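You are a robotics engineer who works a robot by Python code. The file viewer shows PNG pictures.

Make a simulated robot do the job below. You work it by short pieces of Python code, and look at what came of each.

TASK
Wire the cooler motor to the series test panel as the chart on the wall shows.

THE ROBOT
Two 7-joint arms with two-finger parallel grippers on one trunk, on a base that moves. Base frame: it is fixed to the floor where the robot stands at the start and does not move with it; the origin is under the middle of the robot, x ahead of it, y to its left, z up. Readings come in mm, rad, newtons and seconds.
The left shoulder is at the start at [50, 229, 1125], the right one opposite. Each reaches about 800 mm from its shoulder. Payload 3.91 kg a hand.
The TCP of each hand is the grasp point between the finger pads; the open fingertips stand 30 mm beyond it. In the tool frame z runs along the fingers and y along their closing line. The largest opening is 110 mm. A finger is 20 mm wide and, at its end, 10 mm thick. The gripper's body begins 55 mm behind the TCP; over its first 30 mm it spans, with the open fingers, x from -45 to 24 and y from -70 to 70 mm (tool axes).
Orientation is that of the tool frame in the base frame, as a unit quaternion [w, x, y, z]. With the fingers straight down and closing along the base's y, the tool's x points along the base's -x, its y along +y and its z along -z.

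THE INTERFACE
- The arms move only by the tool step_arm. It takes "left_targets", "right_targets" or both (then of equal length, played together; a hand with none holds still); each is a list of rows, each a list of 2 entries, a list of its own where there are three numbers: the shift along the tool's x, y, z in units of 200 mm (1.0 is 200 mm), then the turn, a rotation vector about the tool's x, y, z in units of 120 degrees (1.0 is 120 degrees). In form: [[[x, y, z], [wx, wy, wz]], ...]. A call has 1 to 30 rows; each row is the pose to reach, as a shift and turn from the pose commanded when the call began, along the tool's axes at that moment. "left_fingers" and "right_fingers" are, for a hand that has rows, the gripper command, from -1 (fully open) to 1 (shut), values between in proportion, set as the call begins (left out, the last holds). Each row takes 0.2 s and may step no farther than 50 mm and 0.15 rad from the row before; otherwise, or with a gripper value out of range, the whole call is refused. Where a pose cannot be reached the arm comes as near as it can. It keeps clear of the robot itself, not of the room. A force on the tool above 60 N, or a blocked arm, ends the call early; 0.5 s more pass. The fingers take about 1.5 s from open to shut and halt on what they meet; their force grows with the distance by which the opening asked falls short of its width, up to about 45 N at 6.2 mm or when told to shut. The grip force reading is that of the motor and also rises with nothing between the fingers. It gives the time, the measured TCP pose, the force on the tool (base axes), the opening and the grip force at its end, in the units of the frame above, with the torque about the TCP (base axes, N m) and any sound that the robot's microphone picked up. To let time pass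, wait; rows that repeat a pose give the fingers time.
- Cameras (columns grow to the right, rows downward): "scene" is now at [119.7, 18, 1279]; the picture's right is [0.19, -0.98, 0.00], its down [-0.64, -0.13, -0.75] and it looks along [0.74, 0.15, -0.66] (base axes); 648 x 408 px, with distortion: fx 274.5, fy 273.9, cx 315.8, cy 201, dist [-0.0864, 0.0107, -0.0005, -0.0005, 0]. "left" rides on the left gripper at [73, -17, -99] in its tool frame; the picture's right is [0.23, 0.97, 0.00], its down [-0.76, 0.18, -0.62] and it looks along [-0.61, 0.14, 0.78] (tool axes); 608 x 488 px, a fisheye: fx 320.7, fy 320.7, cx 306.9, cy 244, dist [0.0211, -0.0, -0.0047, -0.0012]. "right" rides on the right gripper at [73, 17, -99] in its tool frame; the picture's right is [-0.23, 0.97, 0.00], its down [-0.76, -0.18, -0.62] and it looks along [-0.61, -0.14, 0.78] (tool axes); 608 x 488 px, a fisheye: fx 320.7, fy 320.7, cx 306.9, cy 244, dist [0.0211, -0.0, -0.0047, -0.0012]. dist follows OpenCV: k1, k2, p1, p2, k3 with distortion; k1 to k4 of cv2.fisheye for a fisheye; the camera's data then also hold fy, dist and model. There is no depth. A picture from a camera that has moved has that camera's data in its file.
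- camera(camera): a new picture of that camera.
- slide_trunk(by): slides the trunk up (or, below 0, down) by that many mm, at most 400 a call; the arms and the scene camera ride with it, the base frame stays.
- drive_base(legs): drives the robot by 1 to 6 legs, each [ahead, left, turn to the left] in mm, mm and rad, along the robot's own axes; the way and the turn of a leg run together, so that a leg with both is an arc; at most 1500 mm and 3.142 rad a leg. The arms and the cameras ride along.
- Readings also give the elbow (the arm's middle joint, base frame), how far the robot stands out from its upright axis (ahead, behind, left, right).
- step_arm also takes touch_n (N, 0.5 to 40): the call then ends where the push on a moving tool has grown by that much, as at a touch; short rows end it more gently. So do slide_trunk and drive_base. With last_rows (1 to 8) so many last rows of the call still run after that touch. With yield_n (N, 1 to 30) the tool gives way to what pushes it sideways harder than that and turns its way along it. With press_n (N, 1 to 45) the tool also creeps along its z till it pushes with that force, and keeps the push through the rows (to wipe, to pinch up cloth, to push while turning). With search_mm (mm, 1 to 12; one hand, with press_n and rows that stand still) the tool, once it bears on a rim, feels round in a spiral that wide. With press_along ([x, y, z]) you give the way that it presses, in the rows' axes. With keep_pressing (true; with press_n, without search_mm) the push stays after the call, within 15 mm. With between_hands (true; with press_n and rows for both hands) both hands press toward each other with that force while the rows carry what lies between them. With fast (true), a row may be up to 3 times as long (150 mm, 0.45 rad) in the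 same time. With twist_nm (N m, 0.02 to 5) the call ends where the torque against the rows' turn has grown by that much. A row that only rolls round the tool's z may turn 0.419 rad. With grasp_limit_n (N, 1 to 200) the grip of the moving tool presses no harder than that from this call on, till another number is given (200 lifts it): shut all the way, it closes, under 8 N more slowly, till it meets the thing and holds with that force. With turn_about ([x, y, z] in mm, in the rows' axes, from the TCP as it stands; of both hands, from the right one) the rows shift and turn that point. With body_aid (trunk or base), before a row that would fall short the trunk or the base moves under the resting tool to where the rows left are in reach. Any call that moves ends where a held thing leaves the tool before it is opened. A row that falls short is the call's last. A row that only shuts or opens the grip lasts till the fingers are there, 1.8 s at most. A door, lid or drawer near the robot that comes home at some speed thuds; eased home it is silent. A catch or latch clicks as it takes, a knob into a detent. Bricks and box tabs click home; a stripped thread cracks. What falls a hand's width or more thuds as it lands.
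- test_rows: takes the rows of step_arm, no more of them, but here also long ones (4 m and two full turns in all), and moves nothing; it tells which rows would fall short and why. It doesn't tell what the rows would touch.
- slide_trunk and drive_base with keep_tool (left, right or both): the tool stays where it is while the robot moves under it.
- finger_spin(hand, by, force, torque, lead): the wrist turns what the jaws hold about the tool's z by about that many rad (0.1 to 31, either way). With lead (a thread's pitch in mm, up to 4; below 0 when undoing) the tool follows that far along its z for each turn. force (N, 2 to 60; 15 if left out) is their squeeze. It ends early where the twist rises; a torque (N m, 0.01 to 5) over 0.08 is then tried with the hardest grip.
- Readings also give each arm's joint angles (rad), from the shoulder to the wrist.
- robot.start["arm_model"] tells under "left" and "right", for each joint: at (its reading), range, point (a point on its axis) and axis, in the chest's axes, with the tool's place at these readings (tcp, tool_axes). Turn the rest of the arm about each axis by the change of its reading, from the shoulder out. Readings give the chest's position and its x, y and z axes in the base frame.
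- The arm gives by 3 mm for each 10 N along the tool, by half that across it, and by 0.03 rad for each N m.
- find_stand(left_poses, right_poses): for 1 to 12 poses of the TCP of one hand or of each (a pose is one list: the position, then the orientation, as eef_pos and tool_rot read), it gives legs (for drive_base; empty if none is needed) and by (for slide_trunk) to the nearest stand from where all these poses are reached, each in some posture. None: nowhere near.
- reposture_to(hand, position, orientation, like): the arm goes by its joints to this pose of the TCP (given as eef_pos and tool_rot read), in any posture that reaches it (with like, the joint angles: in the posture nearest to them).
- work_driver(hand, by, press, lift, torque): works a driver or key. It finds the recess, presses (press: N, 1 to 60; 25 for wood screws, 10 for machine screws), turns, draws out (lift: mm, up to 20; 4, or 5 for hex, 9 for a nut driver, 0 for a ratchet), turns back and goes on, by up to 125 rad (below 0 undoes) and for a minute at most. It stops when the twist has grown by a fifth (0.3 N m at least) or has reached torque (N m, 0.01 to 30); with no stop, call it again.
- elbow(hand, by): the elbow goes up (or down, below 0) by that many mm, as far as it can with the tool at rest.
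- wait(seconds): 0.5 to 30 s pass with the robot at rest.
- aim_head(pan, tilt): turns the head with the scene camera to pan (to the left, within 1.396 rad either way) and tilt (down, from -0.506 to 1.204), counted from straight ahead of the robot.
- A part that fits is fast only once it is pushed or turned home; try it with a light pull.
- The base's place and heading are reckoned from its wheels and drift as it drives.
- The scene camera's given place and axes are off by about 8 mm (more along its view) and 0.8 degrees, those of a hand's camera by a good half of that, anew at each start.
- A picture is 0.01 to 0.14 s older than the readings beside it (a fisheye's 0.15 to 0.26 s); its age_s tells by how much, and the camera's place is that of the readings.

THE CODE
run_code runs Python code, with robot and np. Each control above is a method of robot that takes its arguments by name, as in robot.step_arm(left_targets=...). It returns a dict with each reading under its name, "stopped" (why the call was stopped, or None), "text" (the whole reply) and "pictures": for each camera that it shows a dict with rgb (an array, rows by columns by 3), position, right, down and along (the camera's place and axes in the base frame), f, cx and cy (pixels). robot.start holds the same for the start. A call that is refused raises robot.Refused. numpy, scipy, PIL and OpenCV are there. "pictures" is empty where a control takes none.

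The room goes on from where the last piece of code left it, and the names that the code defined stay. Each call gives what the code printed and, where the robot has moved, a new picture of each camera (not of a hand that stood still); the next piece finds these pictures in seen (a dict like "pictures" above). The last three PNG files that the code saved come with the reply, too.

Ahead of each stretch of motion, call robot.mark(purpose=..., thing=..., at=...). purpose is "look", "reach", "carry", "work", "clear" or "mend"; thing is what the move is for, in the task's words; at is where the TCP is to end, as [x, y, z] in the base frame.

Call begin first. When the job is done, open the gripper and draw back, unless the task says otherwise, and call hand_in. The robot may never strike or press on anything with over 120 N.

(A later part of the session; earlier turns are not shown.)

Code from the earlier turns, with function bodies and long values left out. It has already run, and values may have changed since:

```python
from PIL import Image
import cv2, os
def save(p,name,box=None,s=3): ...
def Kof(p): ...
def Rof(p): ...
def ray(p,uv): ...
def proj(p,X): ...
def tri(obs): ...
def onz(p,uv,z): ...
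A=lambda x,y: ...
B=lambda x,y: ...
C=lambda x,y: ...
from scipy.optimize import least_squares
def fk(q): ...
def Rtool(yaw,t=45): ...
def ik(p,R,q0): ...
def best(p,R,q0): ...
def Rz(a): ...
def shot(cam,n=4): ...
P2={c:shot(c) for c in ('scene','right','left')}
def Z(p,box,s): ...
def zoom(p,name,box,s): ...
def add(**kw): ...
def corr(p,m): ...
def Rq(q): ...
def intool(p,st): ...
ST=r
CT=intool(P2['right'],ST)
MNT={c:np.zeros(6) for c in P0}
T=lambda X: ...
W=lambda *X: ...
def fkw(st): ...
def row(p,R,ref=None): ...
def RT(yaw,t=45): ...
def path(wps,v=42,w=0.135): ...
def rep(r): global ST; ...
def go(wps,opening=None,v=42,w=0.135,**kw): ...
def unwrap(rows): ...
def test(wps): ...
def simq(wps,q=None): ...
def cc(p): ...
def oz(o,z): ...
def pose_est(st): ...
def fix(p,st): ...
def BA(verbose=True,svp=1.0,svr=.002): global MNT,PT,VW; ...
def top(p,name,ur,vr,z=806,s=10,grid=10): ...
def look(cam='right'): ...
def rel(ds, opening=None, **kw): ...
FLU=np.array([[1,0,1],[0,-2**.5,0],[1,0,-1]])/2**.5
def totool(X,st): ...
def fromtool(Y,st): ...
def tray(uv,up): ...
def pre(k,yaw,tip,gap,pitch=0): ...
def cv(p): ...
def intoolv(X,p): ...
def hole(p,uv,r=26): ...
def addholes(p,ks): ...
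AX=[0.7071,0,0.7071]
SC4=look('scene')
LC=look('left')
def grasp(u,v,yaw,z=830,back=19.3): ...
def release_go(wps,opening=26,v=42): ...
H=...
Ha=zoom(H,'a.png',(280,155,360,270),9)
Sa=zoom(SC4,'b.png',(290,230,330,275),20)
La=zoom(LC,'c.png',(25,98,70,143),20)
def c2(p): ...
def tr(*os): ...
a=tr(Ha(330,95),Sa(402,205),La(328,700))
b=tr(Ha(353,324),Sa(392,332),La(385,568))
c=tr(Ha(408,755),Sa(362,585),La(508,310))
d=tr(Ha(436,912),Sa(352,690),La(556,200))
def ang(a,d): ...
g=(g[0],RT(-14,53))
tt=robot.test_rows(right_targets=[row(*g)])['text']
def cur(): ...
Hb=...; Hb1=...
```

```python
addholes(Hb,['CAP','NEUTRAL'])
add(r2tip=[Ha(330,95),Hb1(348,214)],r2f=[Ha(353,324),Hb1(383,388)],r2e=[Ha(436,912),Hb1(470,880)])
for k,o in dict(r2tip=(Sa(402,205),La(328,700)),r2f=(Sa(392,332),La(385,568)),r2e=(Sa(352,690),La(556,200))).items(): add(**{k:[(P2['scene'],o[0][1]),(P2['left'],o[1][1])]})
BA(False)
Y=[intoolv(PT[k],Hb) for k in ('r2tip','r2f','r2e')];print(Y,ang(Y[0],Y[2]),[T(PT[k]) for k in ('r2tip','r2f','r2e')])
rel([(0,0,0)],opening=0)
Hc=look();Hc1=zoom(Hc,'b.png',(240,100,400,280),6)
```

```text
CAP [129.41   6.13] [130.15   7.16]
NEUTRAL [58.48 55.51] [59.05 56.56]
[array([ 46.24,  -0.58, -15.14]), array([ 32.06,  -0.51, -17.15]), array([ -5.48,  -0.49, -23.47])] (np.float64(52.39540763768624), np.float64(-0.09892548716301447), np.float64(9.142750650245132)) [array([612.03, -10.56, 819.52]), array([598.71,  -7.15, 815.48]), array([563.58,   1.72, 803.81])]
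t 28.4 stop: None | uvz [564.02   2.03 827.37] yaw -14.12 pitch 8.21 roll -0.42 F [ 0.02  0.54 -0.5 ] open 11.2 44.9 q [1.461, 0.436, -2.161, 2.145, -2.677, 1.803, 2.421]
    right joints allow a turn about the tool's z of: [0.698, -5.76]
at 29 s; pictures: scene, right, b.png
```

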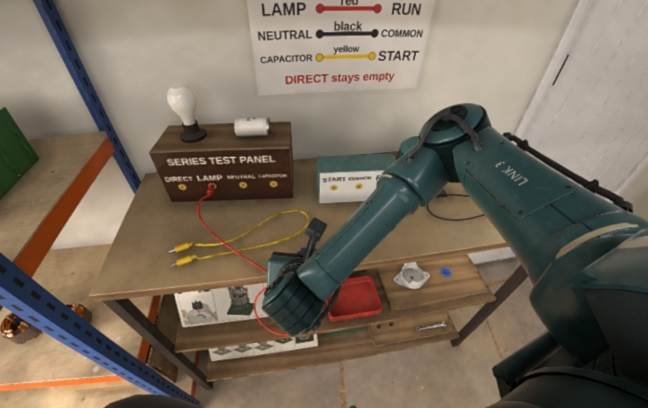

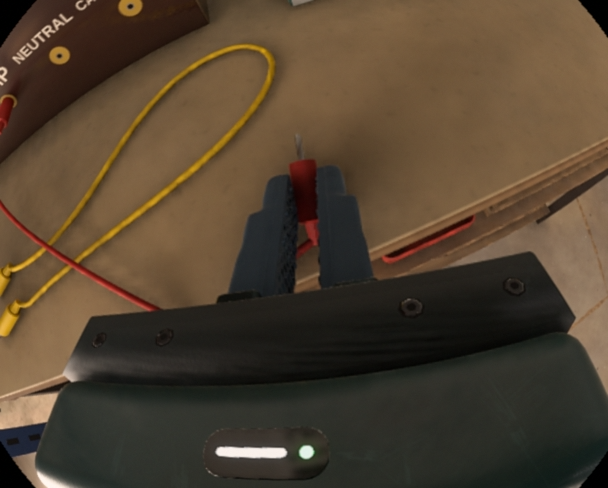

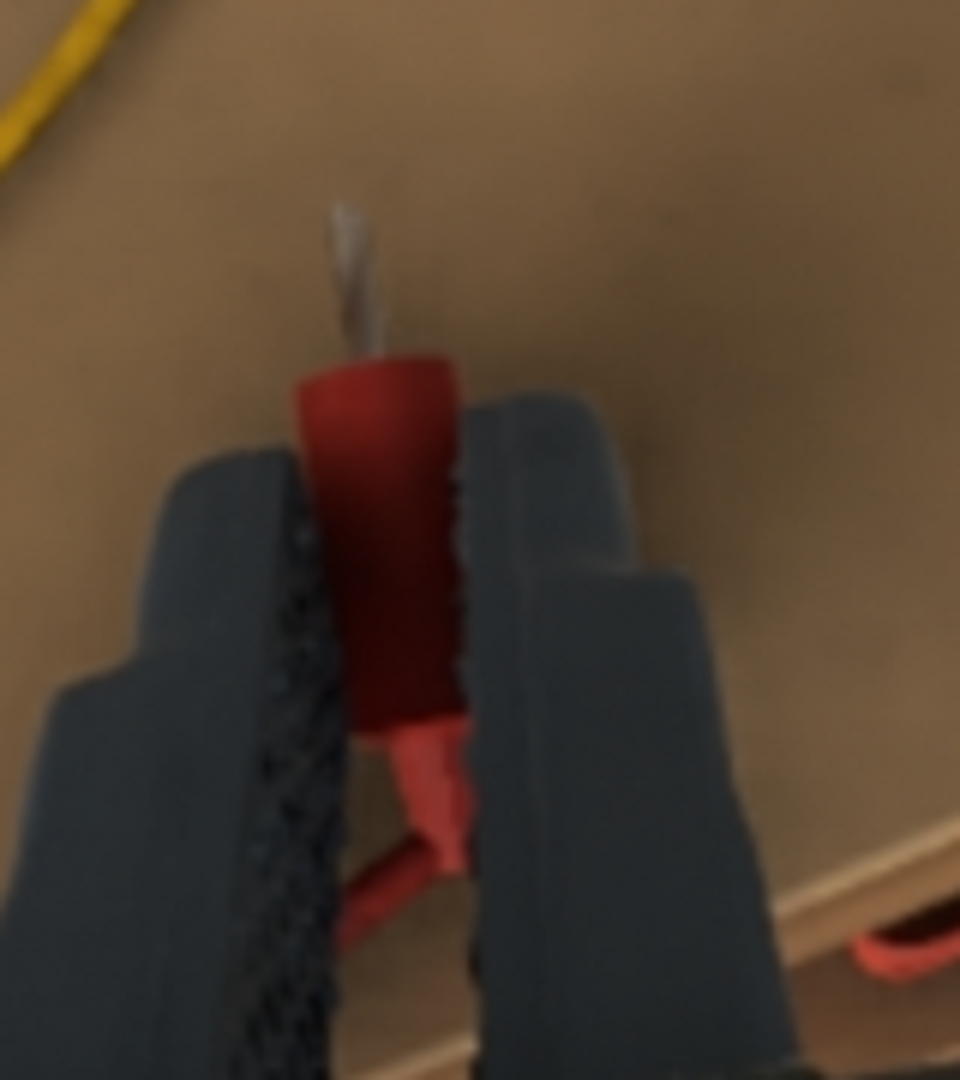

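```python
tip=tray(Hc1(346,200)[1],-15.3);print(tip,tray(Hc1(463,868)[1],-23.4))
print(ang(T(PT['START']),T(PT['RUN'])))
a,R=pre('RUN',-4.1,tip,10,-9);print(T(a))
robot.mark(purpose='carry',thing='red plug to RUN',at=a.tolist())
go([(W(580,-10,868),RT(-12,47)),(W(645,-170,885),RT(-6,38)),(a,R)],v=32)
He=look();He1=zoom(He,'b.png',(230,60,390,260),6)
SC3=look('scene');S4=zoom(SC3,'a.png',(310,130,450,250),8)
```

```text
[ 47.58  -0.44 -15.3 ] [ -4.53  -0.12 -23.4 ]
(np.float64(119.72099229523594), np.float64(85.9088249526802), np.float64(0.030443622613627607))
[ 673.05 -199.54  871.88]
t 31.6 stop: None | uvz [ 673.98 -200.24  873.22] yaw -4.35 pitch -8.95 roll 0.07 F [-0.11  0.49 -0.2 ] open 11.1 45.3 q [1.782, 1.297, -2.152, 2.054, -2.368, 0.997, 1.393]
    right joints allow a turn about the tool's z of: [1.571, -4.538]
at 32 s; pictures: scene, right, b.png, a.png
```

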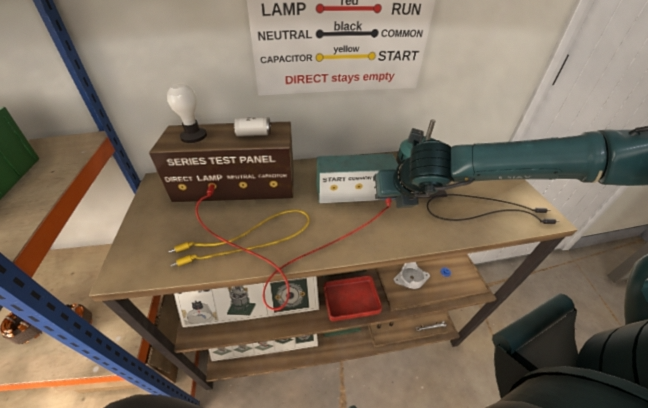

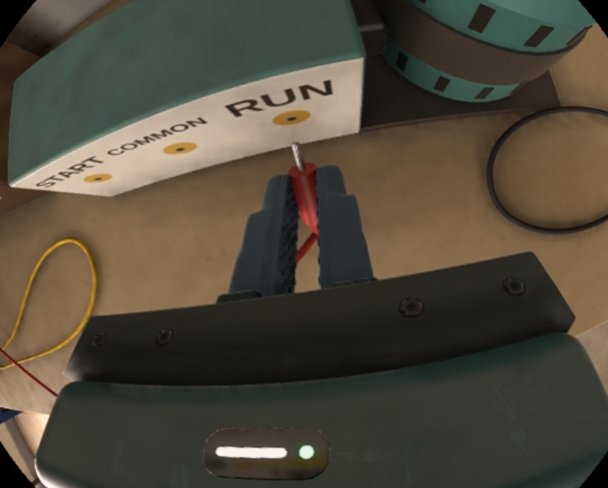

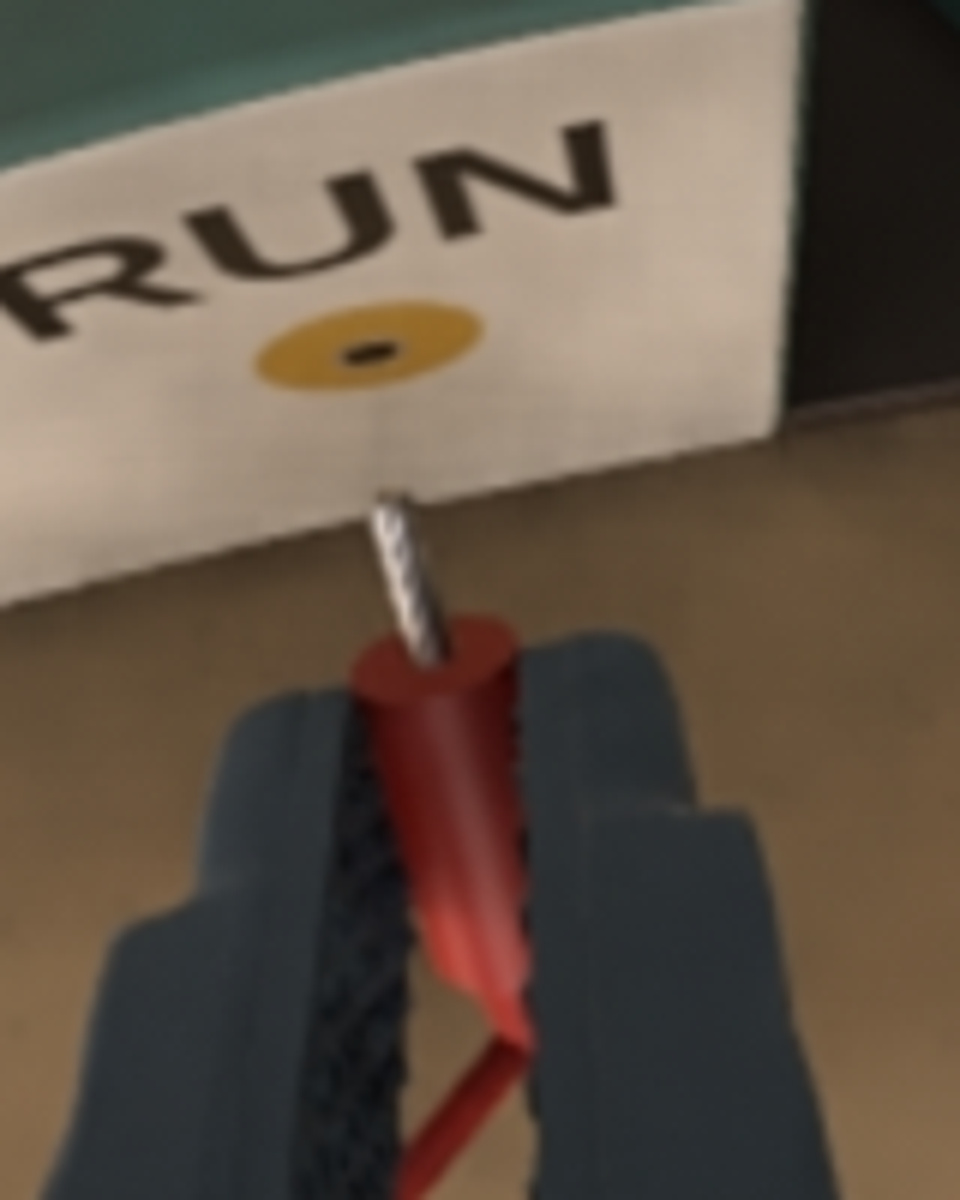

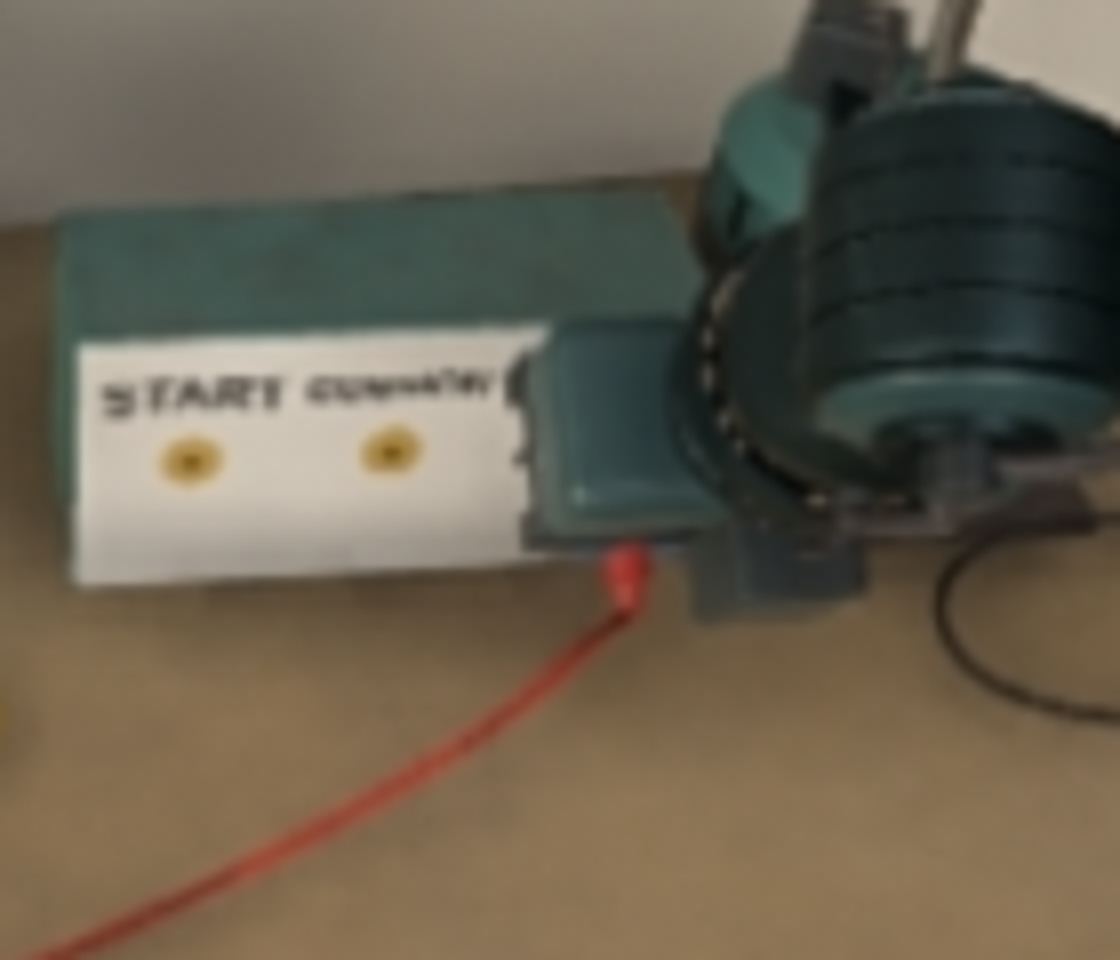

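```python
addholes(He,['START','COMMON','RUN']);BA(False)
He_=look();print(np.abs(He_['rgb'][130:260,280:330].astype(int)-He['rgb'][130:260,280:330]).max())
E=zoom(He_,'b.png',(270,130,340,250),10)
def plugpts(f0,u0,pit,l=0,yw=0):
    a=np.array([np.cos(np.radians(pit)),np.sin(np.radians(yw)),np.sin(np.radians(pit))]);return np.array([f0,l,u0]),a/np.linalg.norm(a)
def pj(Y): return proj(corr(CT,MNT['right']),np.array(Y)@FLU)
print('end by scene',totool(W(tr(He1(522,1045),S4(628,610))[0]),ST))
M0=zoom(P2['scene'],'a.png',(380,110,470,210),10);M1=zoom(P2['right'],'c.png',(30,180,140,290),9)
```

```text
START [ 98.45 177.86] [ 99.89 177.58]
COMMON [180.33 148.87] [179.63 149.09]
RUN [291.65 118.02] [291.38 118.47]
4
end by scene [  3.48   0.45 -39.93]
at 32 s; pictures: b.png, a.png, c.png
```

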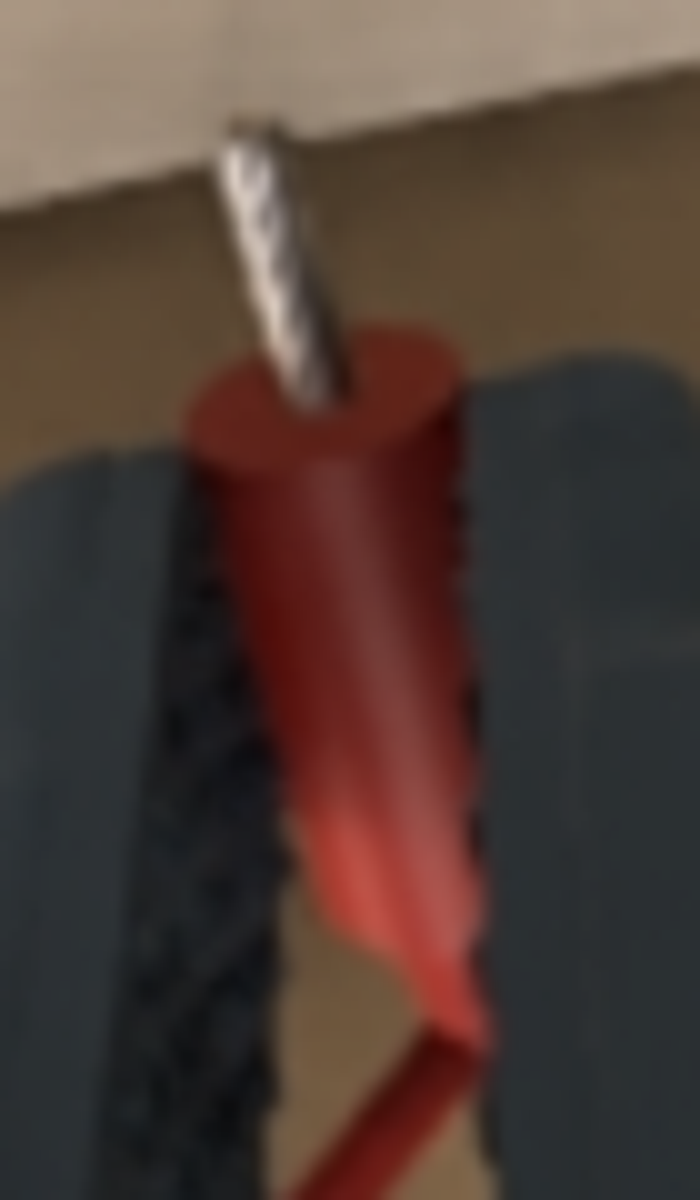

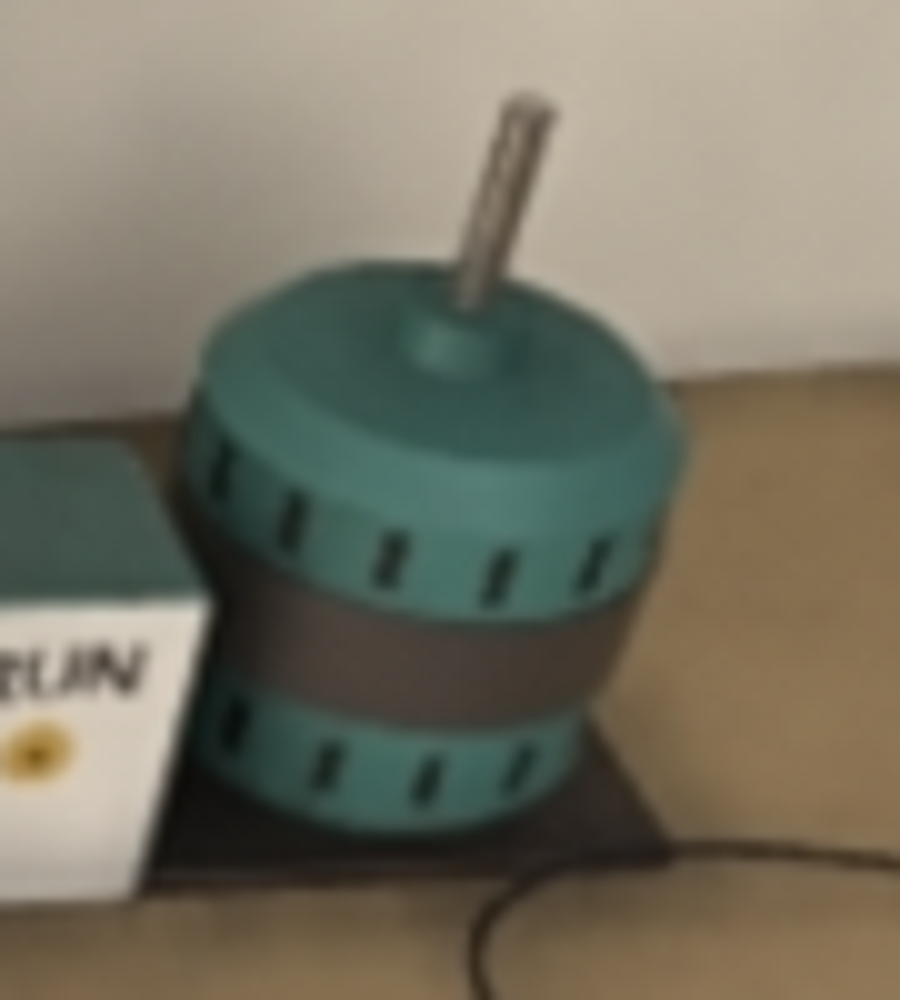

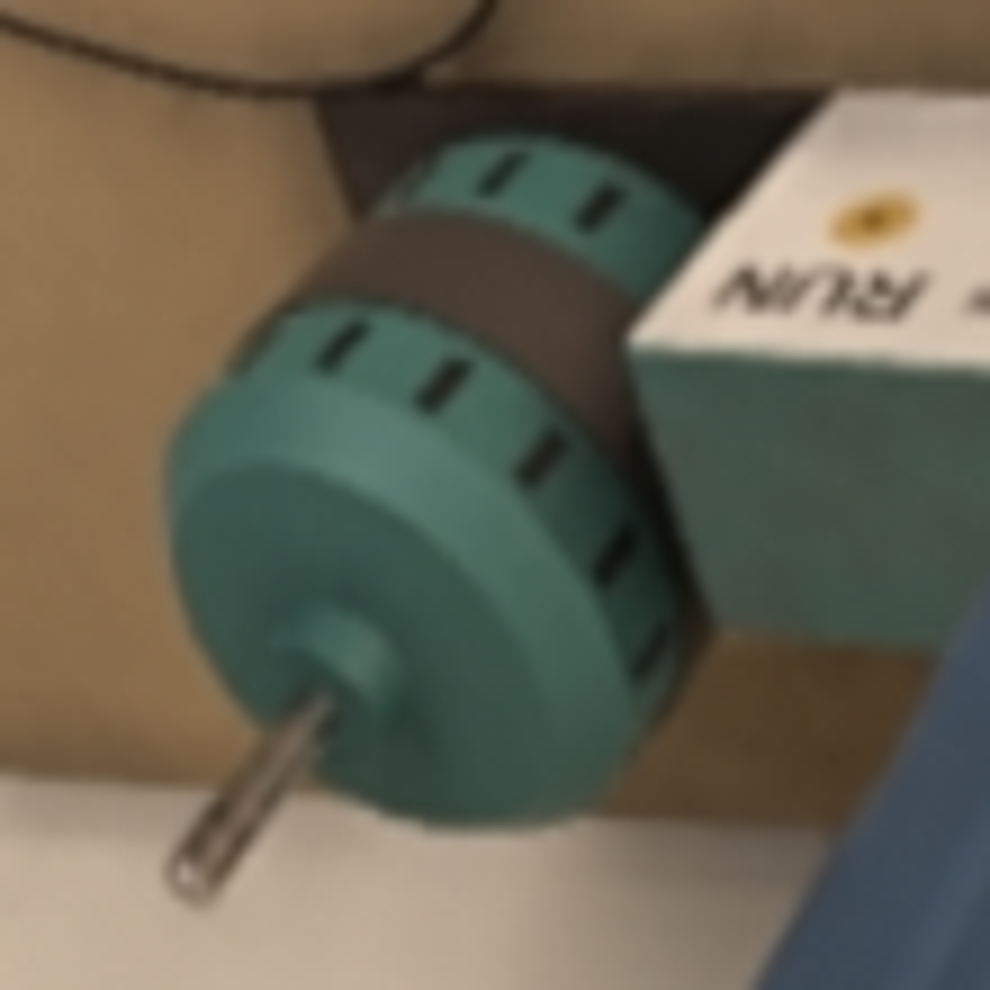

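```python
print('shaft',tr(M0(530,108),M1(190,880)),tr(M0(475,305),M1(325,705)),'rim',tr(M0(393,560),M1(540,455)))
def circ(c,a,r,n=200):
    e1=np.cross([0,0,1.],a);e1/=np.linalg.norm(e1);e2=np.cross(a,e1);t=np.linspace(0,2*np.pi,n);return c+r*(np.outer(np.cos(t),e1)+np.outer(np.sin(t),e2))
def fitplug(front,rear,tipuv,enduv,x0=(30,-20,10,0,0),R=6.5):
    def f(x):
        c,a=plugpts(*x);res=[(x[3]-0.1)/.3,x[4]/1.]
        for pts,cc_ in ((front,c),(rear,c-28*a)):
            Q=pj(circ(cc_,a,R,900))
            res+=[np.linalg.norm(Q-np.array(q),axis=1).min()/.4 for q in pts]
        res+=list((pj(c+14.2*a)-tipuv)/.7)
        if enduv is not None: res+=list((pj(c-38*a)-enduv)/1.)
        return res
    s=least_squares(f,x0);c,a=plugpts(*s.x);print('fit',s.x,'cost',s.cost,'tip',c+14*a,'end',c-38*a,'sd',np.sqrt(np.diag(np.linalg.inv(s.jac.T@s.jac))));return c,a
def overlay(p,c,a,name,box=(270,120,345,260),s=8):
    im=np.array(Image.fromarray(p['rgb']).crop(box).resize(((box[2]-box[0])*s,(box[3]-box[1])*s),Image.BICUBIC))
    for d,r_ in ((0,6.5),(-28,6.5),(-38,2.3),(14,1.5),(0,1.7)):
        for q in (pj(circ(c+d*a,a,r_,40))-box[:2]+.5)*s: cv2.circle(im,tuple(q.astype(int).tolist()),1,(0,255,255),-1)
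    Image.fromarray(im).save(name)
fr=[E(*q)[1] for q in [(185,428),(205,388),(250,357),(360,327),(420,327),(455,345),(466,372),(445,413),(380,453),(300,472),(240,472),(200,457)]]
c,a=fitplug(fr,[],E(246,128)[1],E(462,1042)[1],(28,-14,42,0,0))
overlay(He_,c,a,'a.png')
c1,a1=fitplug([Hb1(*q)[1] for q in [(300,405),(330,388),(420,370),(460,372)]],[Hb1(*q)[1] for q in [(358,760),(519,730)]],Hb1(348,214)[1],Hb1(470,880)[1])
print('socket',intoolv(PT['RUN'],He),T(PT['RUN']))
```

```text
shaft (array([ 783.76, -320.35,  983.13]), array([0.01, 0.01])) (array([ 788.66, -324.75,  927.65]), array([0.13, 0.13])) rim (array([ 789.85, -322.08,  846.2 ]), array([4.53, 4.53]))
fit [ 29.03 -15.23  48.52   0.12  -1.02] cost 6.005601459602915 tip [38.3  -0.13 -4.74] end [  3.86   0.8  -43.69] sd [0.45 1.12 0.85 0.15 0.45]
fit [ 32.58 -18.47  12.95  -0.14  -0.56] cost 2.2948215730458608 tip [ 46.23  -0.28 -15.33] end [ -4.45   0.24 -26.98] sd [0.37 1.13 1.61 0.15 0.36]
socket [ 56.59   1.34 -16.33] [ 727.68 -203.9   848.85]
at 32 s; pictures: a.png
```

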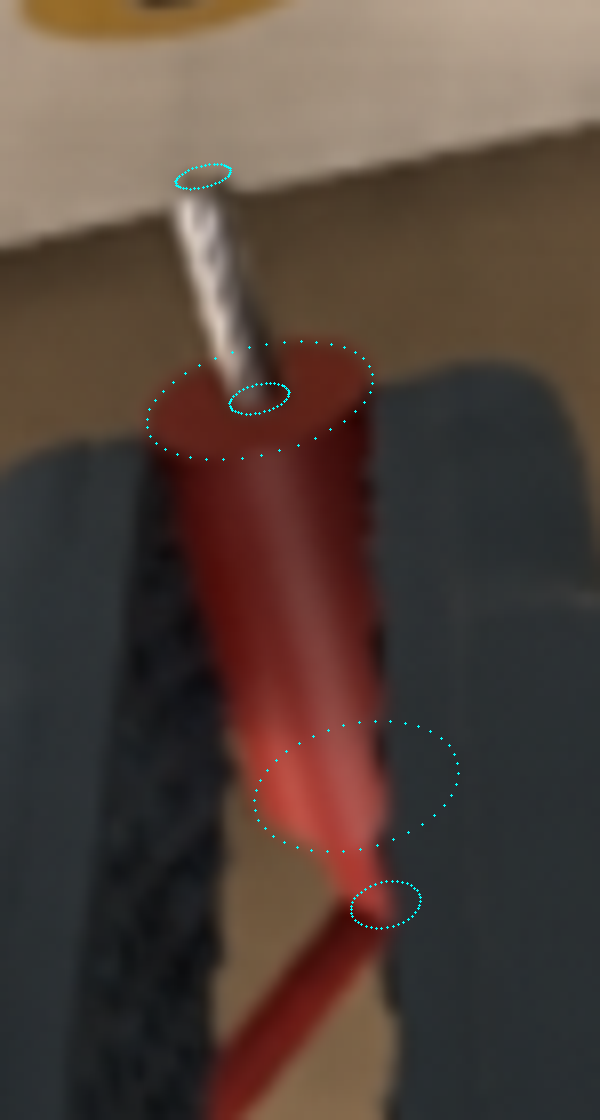

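```python
tgt=W(662,-199,832)
robot.mark(purpose='mend',thing='red plug that pivoted in the fingers',at=tgt.tolist())
go([(W(662,-199,850),RT(-4.1)),(tgt,RT(-4.1))],v=10,touch_n=6)
Hf=look();Hf1=zoom(Hf,'b.png',(240,100,400,280),6)
```

```text
t 34.1 stop: stopped in row 6 (right hand): the force on the tool changed by as much as was asked; the commanded pose now lies on the row's line, as far along as the tool got | uvz [ 660.62 -198.89  844.29] yaw -4.02 pitch -0.06 roll 0.39 F [-0.84  0.82  1.  ] open 11.1 44.6 q [1.627, 1.302, -2.171, 2.117, -2.768, 0.99, 1.669]
    right joints allow a turn about the tool's z of: [1.396, -4.712]
    stopped in row 6 (right hand): the force on the tool changed by as much as was asked; the commanded pose now lies on the row's line, as far along as the tool got
at 34 s; pictures: scene, right, b.png
```

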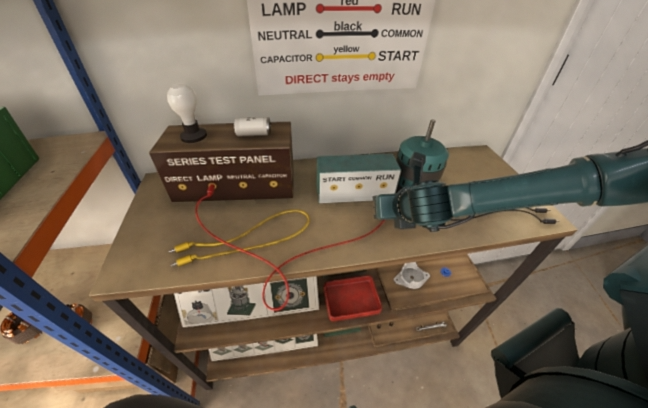

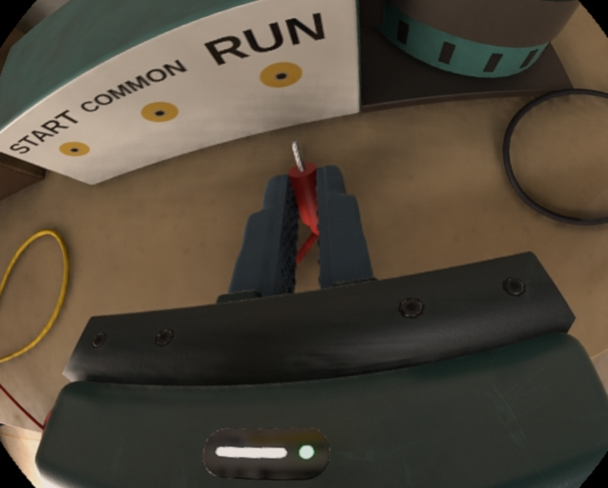

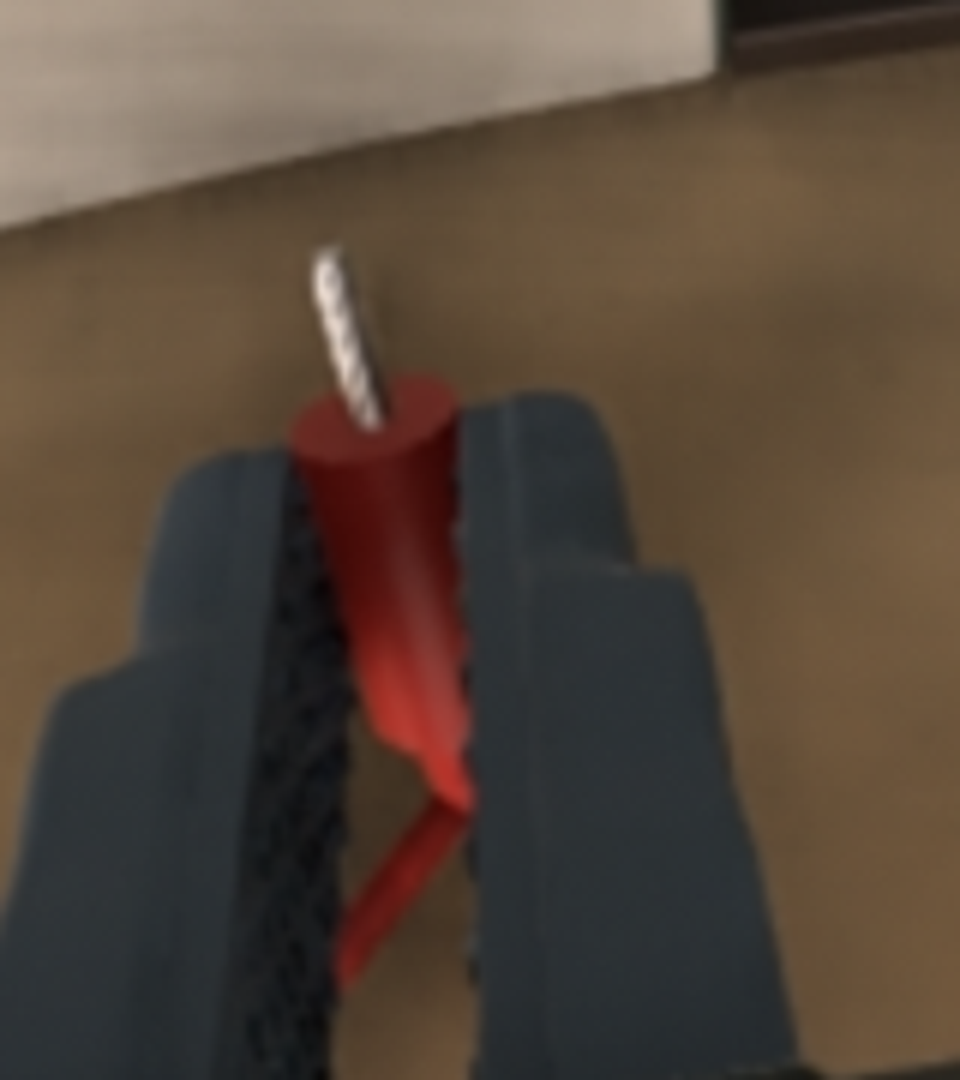

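```python
addholes(Hf,['START','COMMON','RUN'])
rel([(0,0,0),(3,0,-4),(6,0,-9),(8,0,-12.5)],opening=20)
Hb=look();Hb1=zoom(Hb,'b.png',(240,100,400,280),6)
addholes(Hb,['START','COMMON','RUN']);BA(False)
```

```text
START [ 76.43 148.99] [ 74.11 149.7 ]
COMMON [159.6  113.62] [159.3  112.84]
RUN [280.82  76.68] [280.87  75.83]
t 35.9 stop: None | uvz [ 669.55 -199.86  831.15] yaw -4.02 pitch -0.07 roll 0.42 F [-0.48 -0.33 -0.1 ] open 20.0 0.4 q [1.546, 1.279, -2.112, 2.065, -2.786, 0.967, 1.674]
    right joints allow a turn about the tool's z of: [1.396, -4.887]
START [ 58.91 156.43] [ 58.21 156.01]
COMMON [144.22 118.07] [145.38 116.32]
RUN [276.35  76.25] [276.55  74.66]
at 36 s; pictures: scene, right, b.png
```

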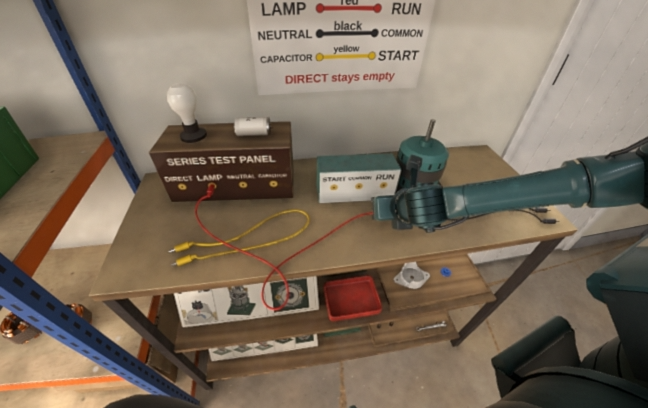

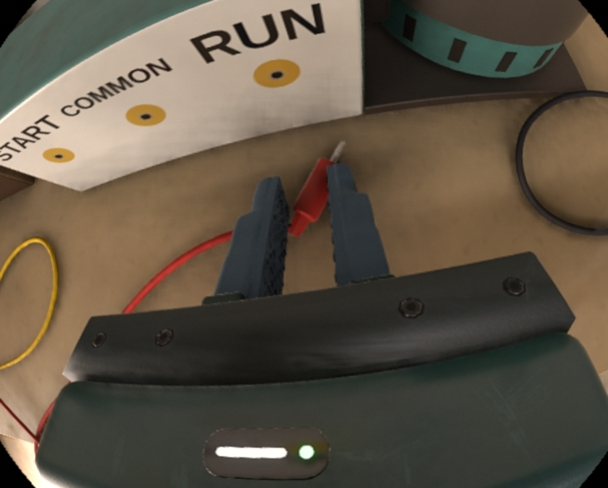

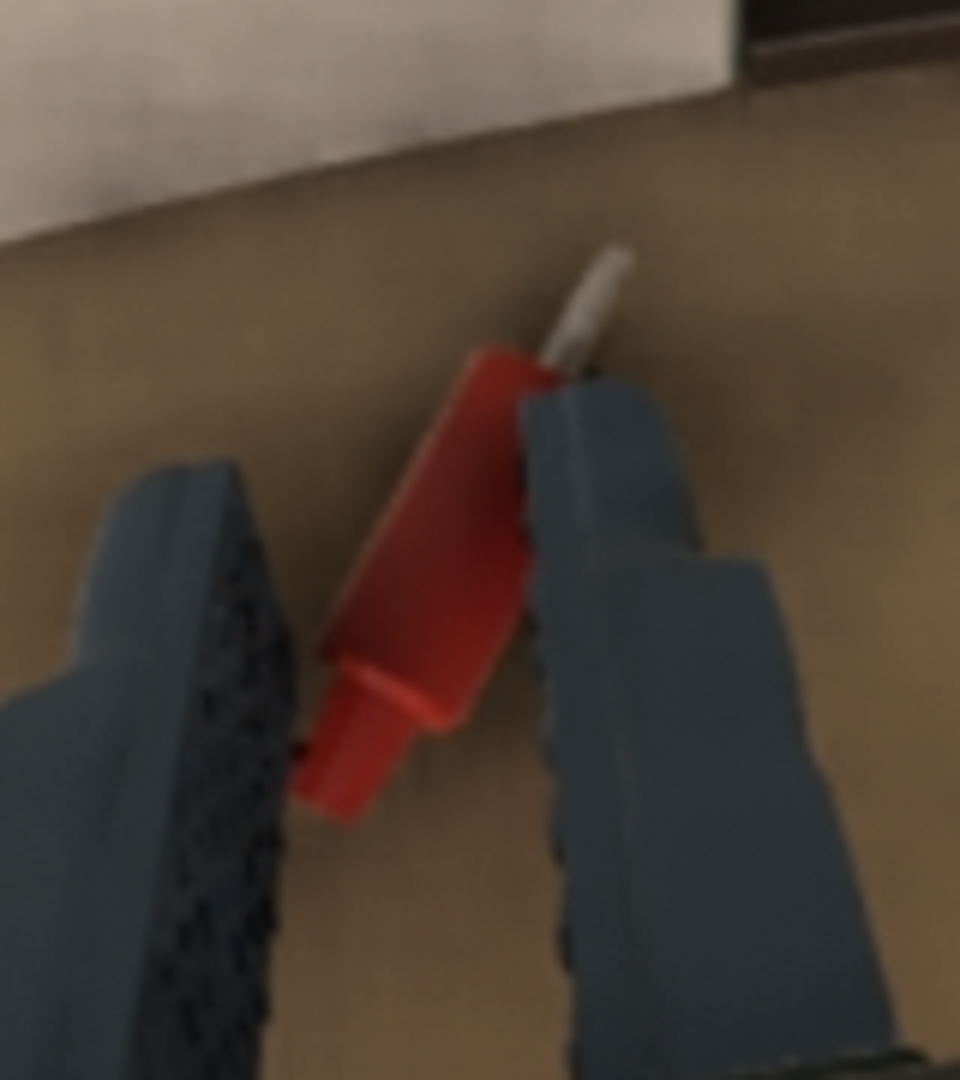

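```python
top(Hb,'a.png',(640,730),(-250,-150),z=806.5)
for n,o in dict(tip=Hb1(624,248),fl=Hb1(474,352),rl=Hb1(320,650),rr=Hb1(458,725),end=Hb1(322,808)).items(): print(n,T(onz(cv(Hb),o[1],806.3)),tray(o[1],-24.8))
print(T(pose_est(ST)[0]),[T(PT[k]) for k in ('START','COMMON','RUN')])
```

```text
tip [ 711.17 -224.01  806.3 ] [ 43.06 -20.99 -24.8 ]
fl [ 705.53 -210.03  806.3 ] [ 36.55  -7.5  -24.8 ]
rl [ 684.56 -192.5   806.3 ] [ 14.56   8.47 -24.8 ]
rr [ 675.97 -201.76  806.3 ] [  6.64  -1.32 -24.8 ]
end [ 672.24 -189.93  806.3 ] [  2.14  10.18 -24.8 ]
[ 669.55 -199.86  831.15] [array([736.04, -84.52, 849.31]), array([ 731.86, -143.83,  849.32]), array([ 727.63, -203.91,  849.28])]
at 36 s; pictures: a.png
```

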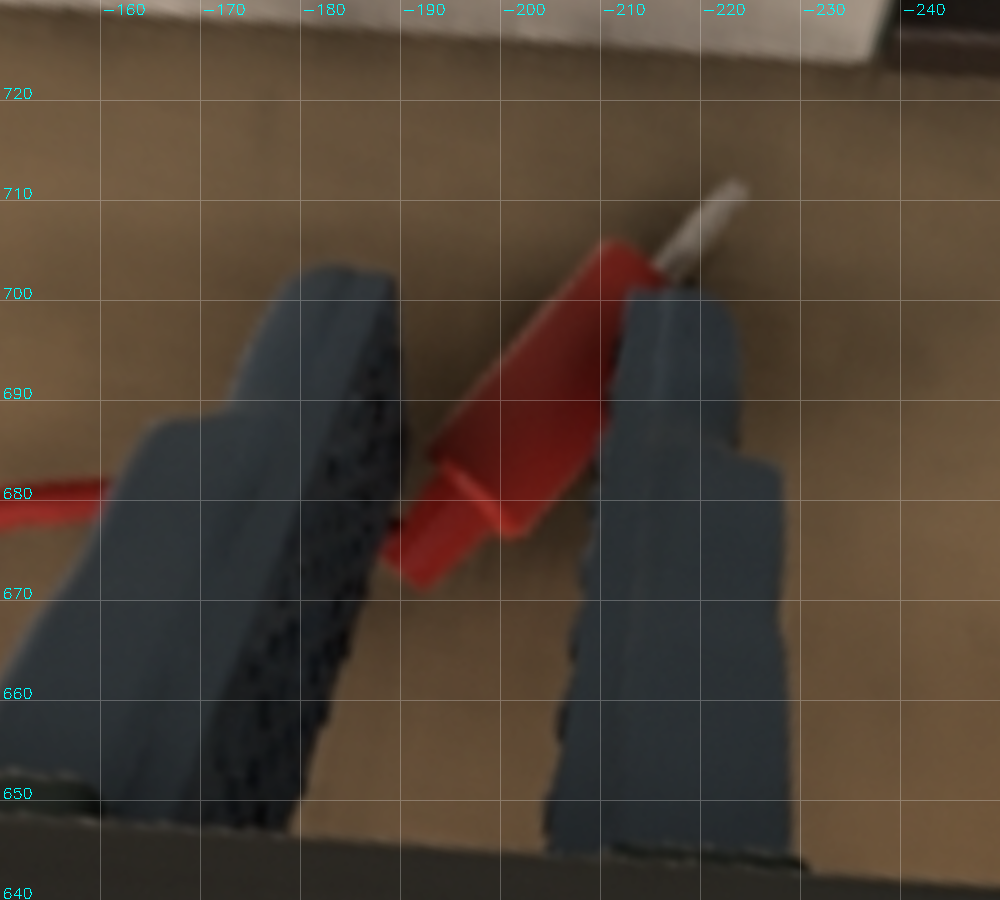

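```python
g=grasp(691,-206.2,-41,830.6,19.0)
robot.mark(purpose='mend',thing='red plug, new grip',at=g[0].tolist())
go([g],v=10,opening=24)
Hb=look();Hb1=zoom(Hb,'a.png',(240,100,400,280),6)
def expect(p,name,up=-24.3): overlay(p,np.array([33,0,up]),np.array([1.,0,0]),name,box=(260,120,355,260),s=7)
expect(Hb,'a.png')
```

```text
t 37.4 stop: None | uvz [ 675.21 -192.92  830.92] yaw -41.16 pitch -0.25 roll -0.36 F [-0.29 -0.64 -0.1 ] open 24.4 0.0 q [1.461, 0.988, -1.97, 1.916, -2.527, 1.506, 2.145]
    right joints allow a turn about the tool's z of: [1.047, -5.411]
at 37 s; pictures: scene, right, a.png
```

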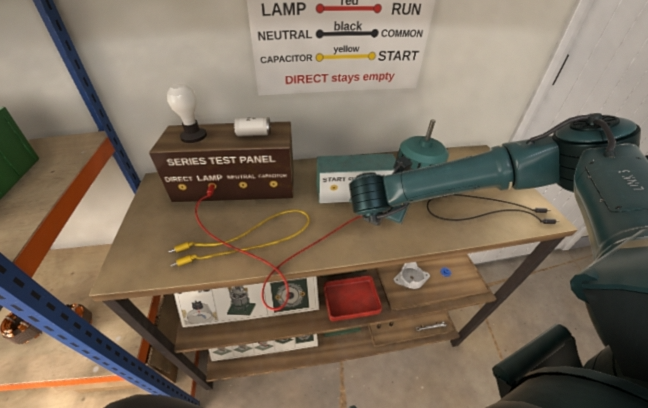

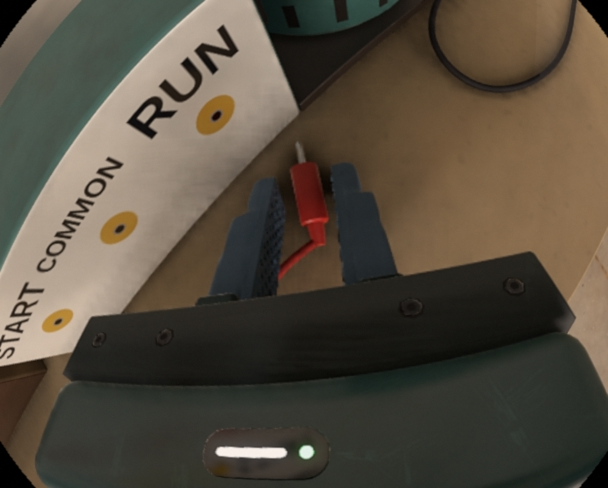

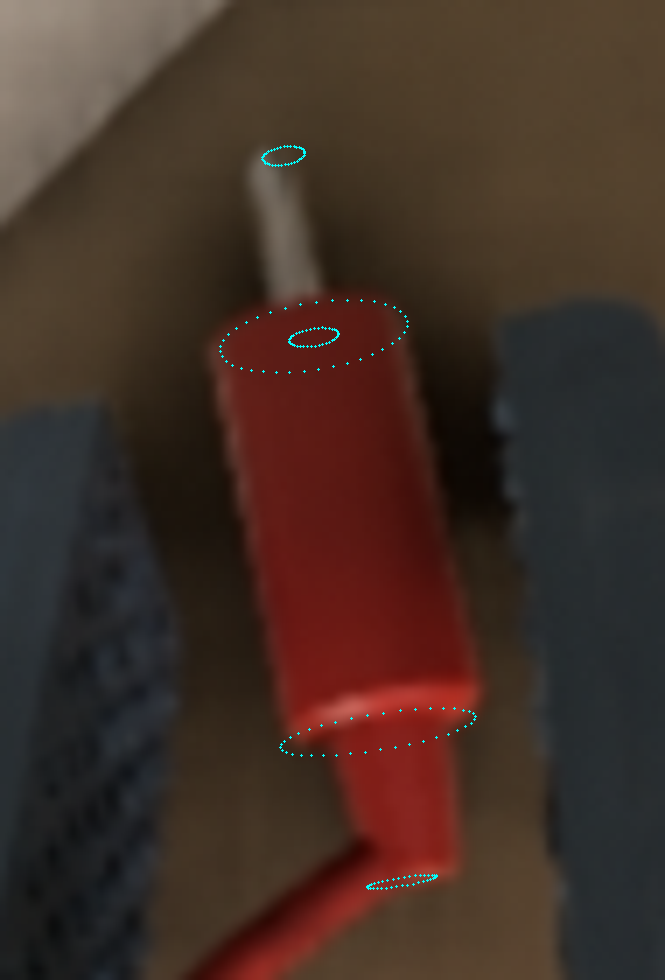

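```python
addholes(Hb,['START','COMMON','RUN']);BA(False)
up=intoolv(np.r_[fromtool([33,0,-24],ST)[:2],PT['r_far'][2]],Hb)[2];print('up',up,PT['r_far'][2],PT['RUN'][2])
rel([(0,0,0)],opening=0)
tip=np.array([47.3,0.2,up])
a,R=pre('RUN',-4.1,tip,10);print(T(a))
robot.mark(purpose='carry',thing='red plug to RUN',at=a.tolist())
go([(W(670,-194,852),RT(-33)),(a,R)],v=25)
He=look();expect(He,'a.png',up)
addholes(He,['START','COMMON','RUN']);BA(False);print('socket',intoolv(PT['RUN'],He),intoolv(PT['START'],He))
```

```text
START [ 59.6  324.18] [ 57.83 321.29]
COMMON [119.12 231.79] [119.32 228.62]
RUN [213.77 117.86] [216.08 115.57]
up -24.674363104750686 806.0572341072535 849.3043491847618
t 38.2 stop: None | uvz [ 675.32 -192.73  830.85] yaw -41.08 pitch -0.27 roll -0.37 F [-0.09  0.04 -0.2 ] open 11.3 44.9 q [1.461, 0.988, -1.97, 1.916, -2.527, 1.504, 2.145]
    right joints allow a turn about the tool's z of: [1.047, -5.411]
[ 670.23 -200.18  873.98]
t 39.8 stop: None | uvz [ 671.81 -199.55  873.28] yaw -4.16 pitch -0.03 roll 0.43 F [ 0.38  0.6  -0.6 ] open 11.3 44.3 q [1.613, 1.337, -2.04, 2.124, -2.656, 1.019, 1.541]
    right joints allow a turn about the tool's z of: [1.571, -4.712]
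START [107.64 181.38] [104.65 185.5 ]
COMMON [188.62 154.5 ] [185.29 156.42]
RUN [296.46 126.94] [291.99 126.12]
socket [ 55.37   2.46 -23.19] [ 53.95 122.15 -22.  ]
at 40 s; pictures: scene, right, a.png
```

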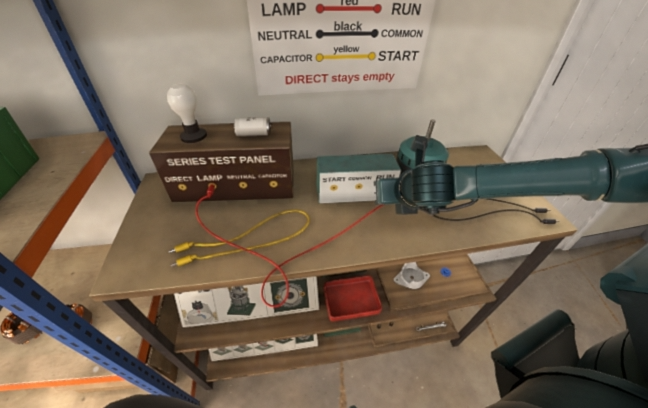

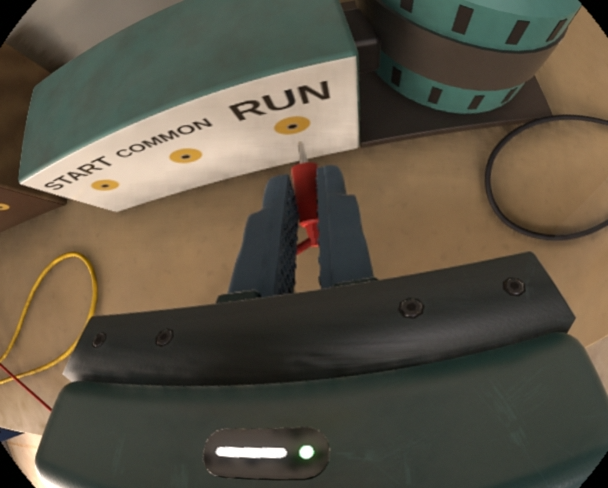

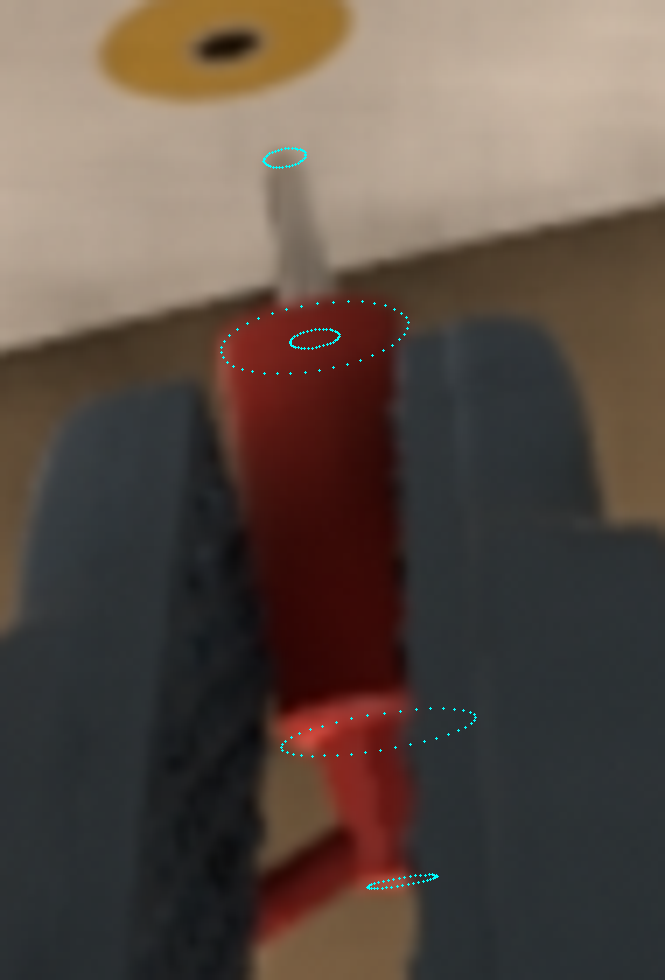

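```python
def insert(thing,d,F=15):
    robot.mark(purpose='work',thing=thing,at=fromtool([d[0]+16,d[1],d[2]],ST).tolist())
    rel([(d[0]/2,d[1],d[2]),d])
    r=rel([(0,0,0)]*3,press_n=F,search_mm=3,press_along=AX)
    Hg=look();zoom(Hg,'b.png',(230,90,390,270),5)
    return r
r=insert('red plug into RUN',(6.5,2.5,1.4))
```

```text
t 40.4 stop: None | uvz [ 678.64 -199.59  874.89] yaw -4.26 pitch -0.12 roll 0.45 F [-0.45 -0.02 -0.5 ] open 11.3 44.3 q [1.613, 1.321, -2.032, 2.101, -2.641, 1.016, 1.534]
    right joints allow a turn about the tool's z of: [1.571, -4.712]
t 43.8 stop: stopped in row 3 (right hand): it sank and bears again, or is held from two sides; the commanded pose is now the measured one | uvz [ 692.28 -200.41  875.25] yaw -4.70 pitch -1.33 roll 0.90 F [-0.95 -0.89  0.9 ] open 11.3 45.3 q [1.618, 1.292, -2.014, 2.042, -2.573, 1.005, 1.485]
    right joints allow a turn about the tool's z of: [1.571, -4.712]
    the right tool went since the first touch: [6.7, 2.6, 0.9]
    stopped in row 3 (right hand): it sank and bears again, or is held from two sides; the commanded pose is now the measured one
at 44 s; pictures: scene, right, b.png
```

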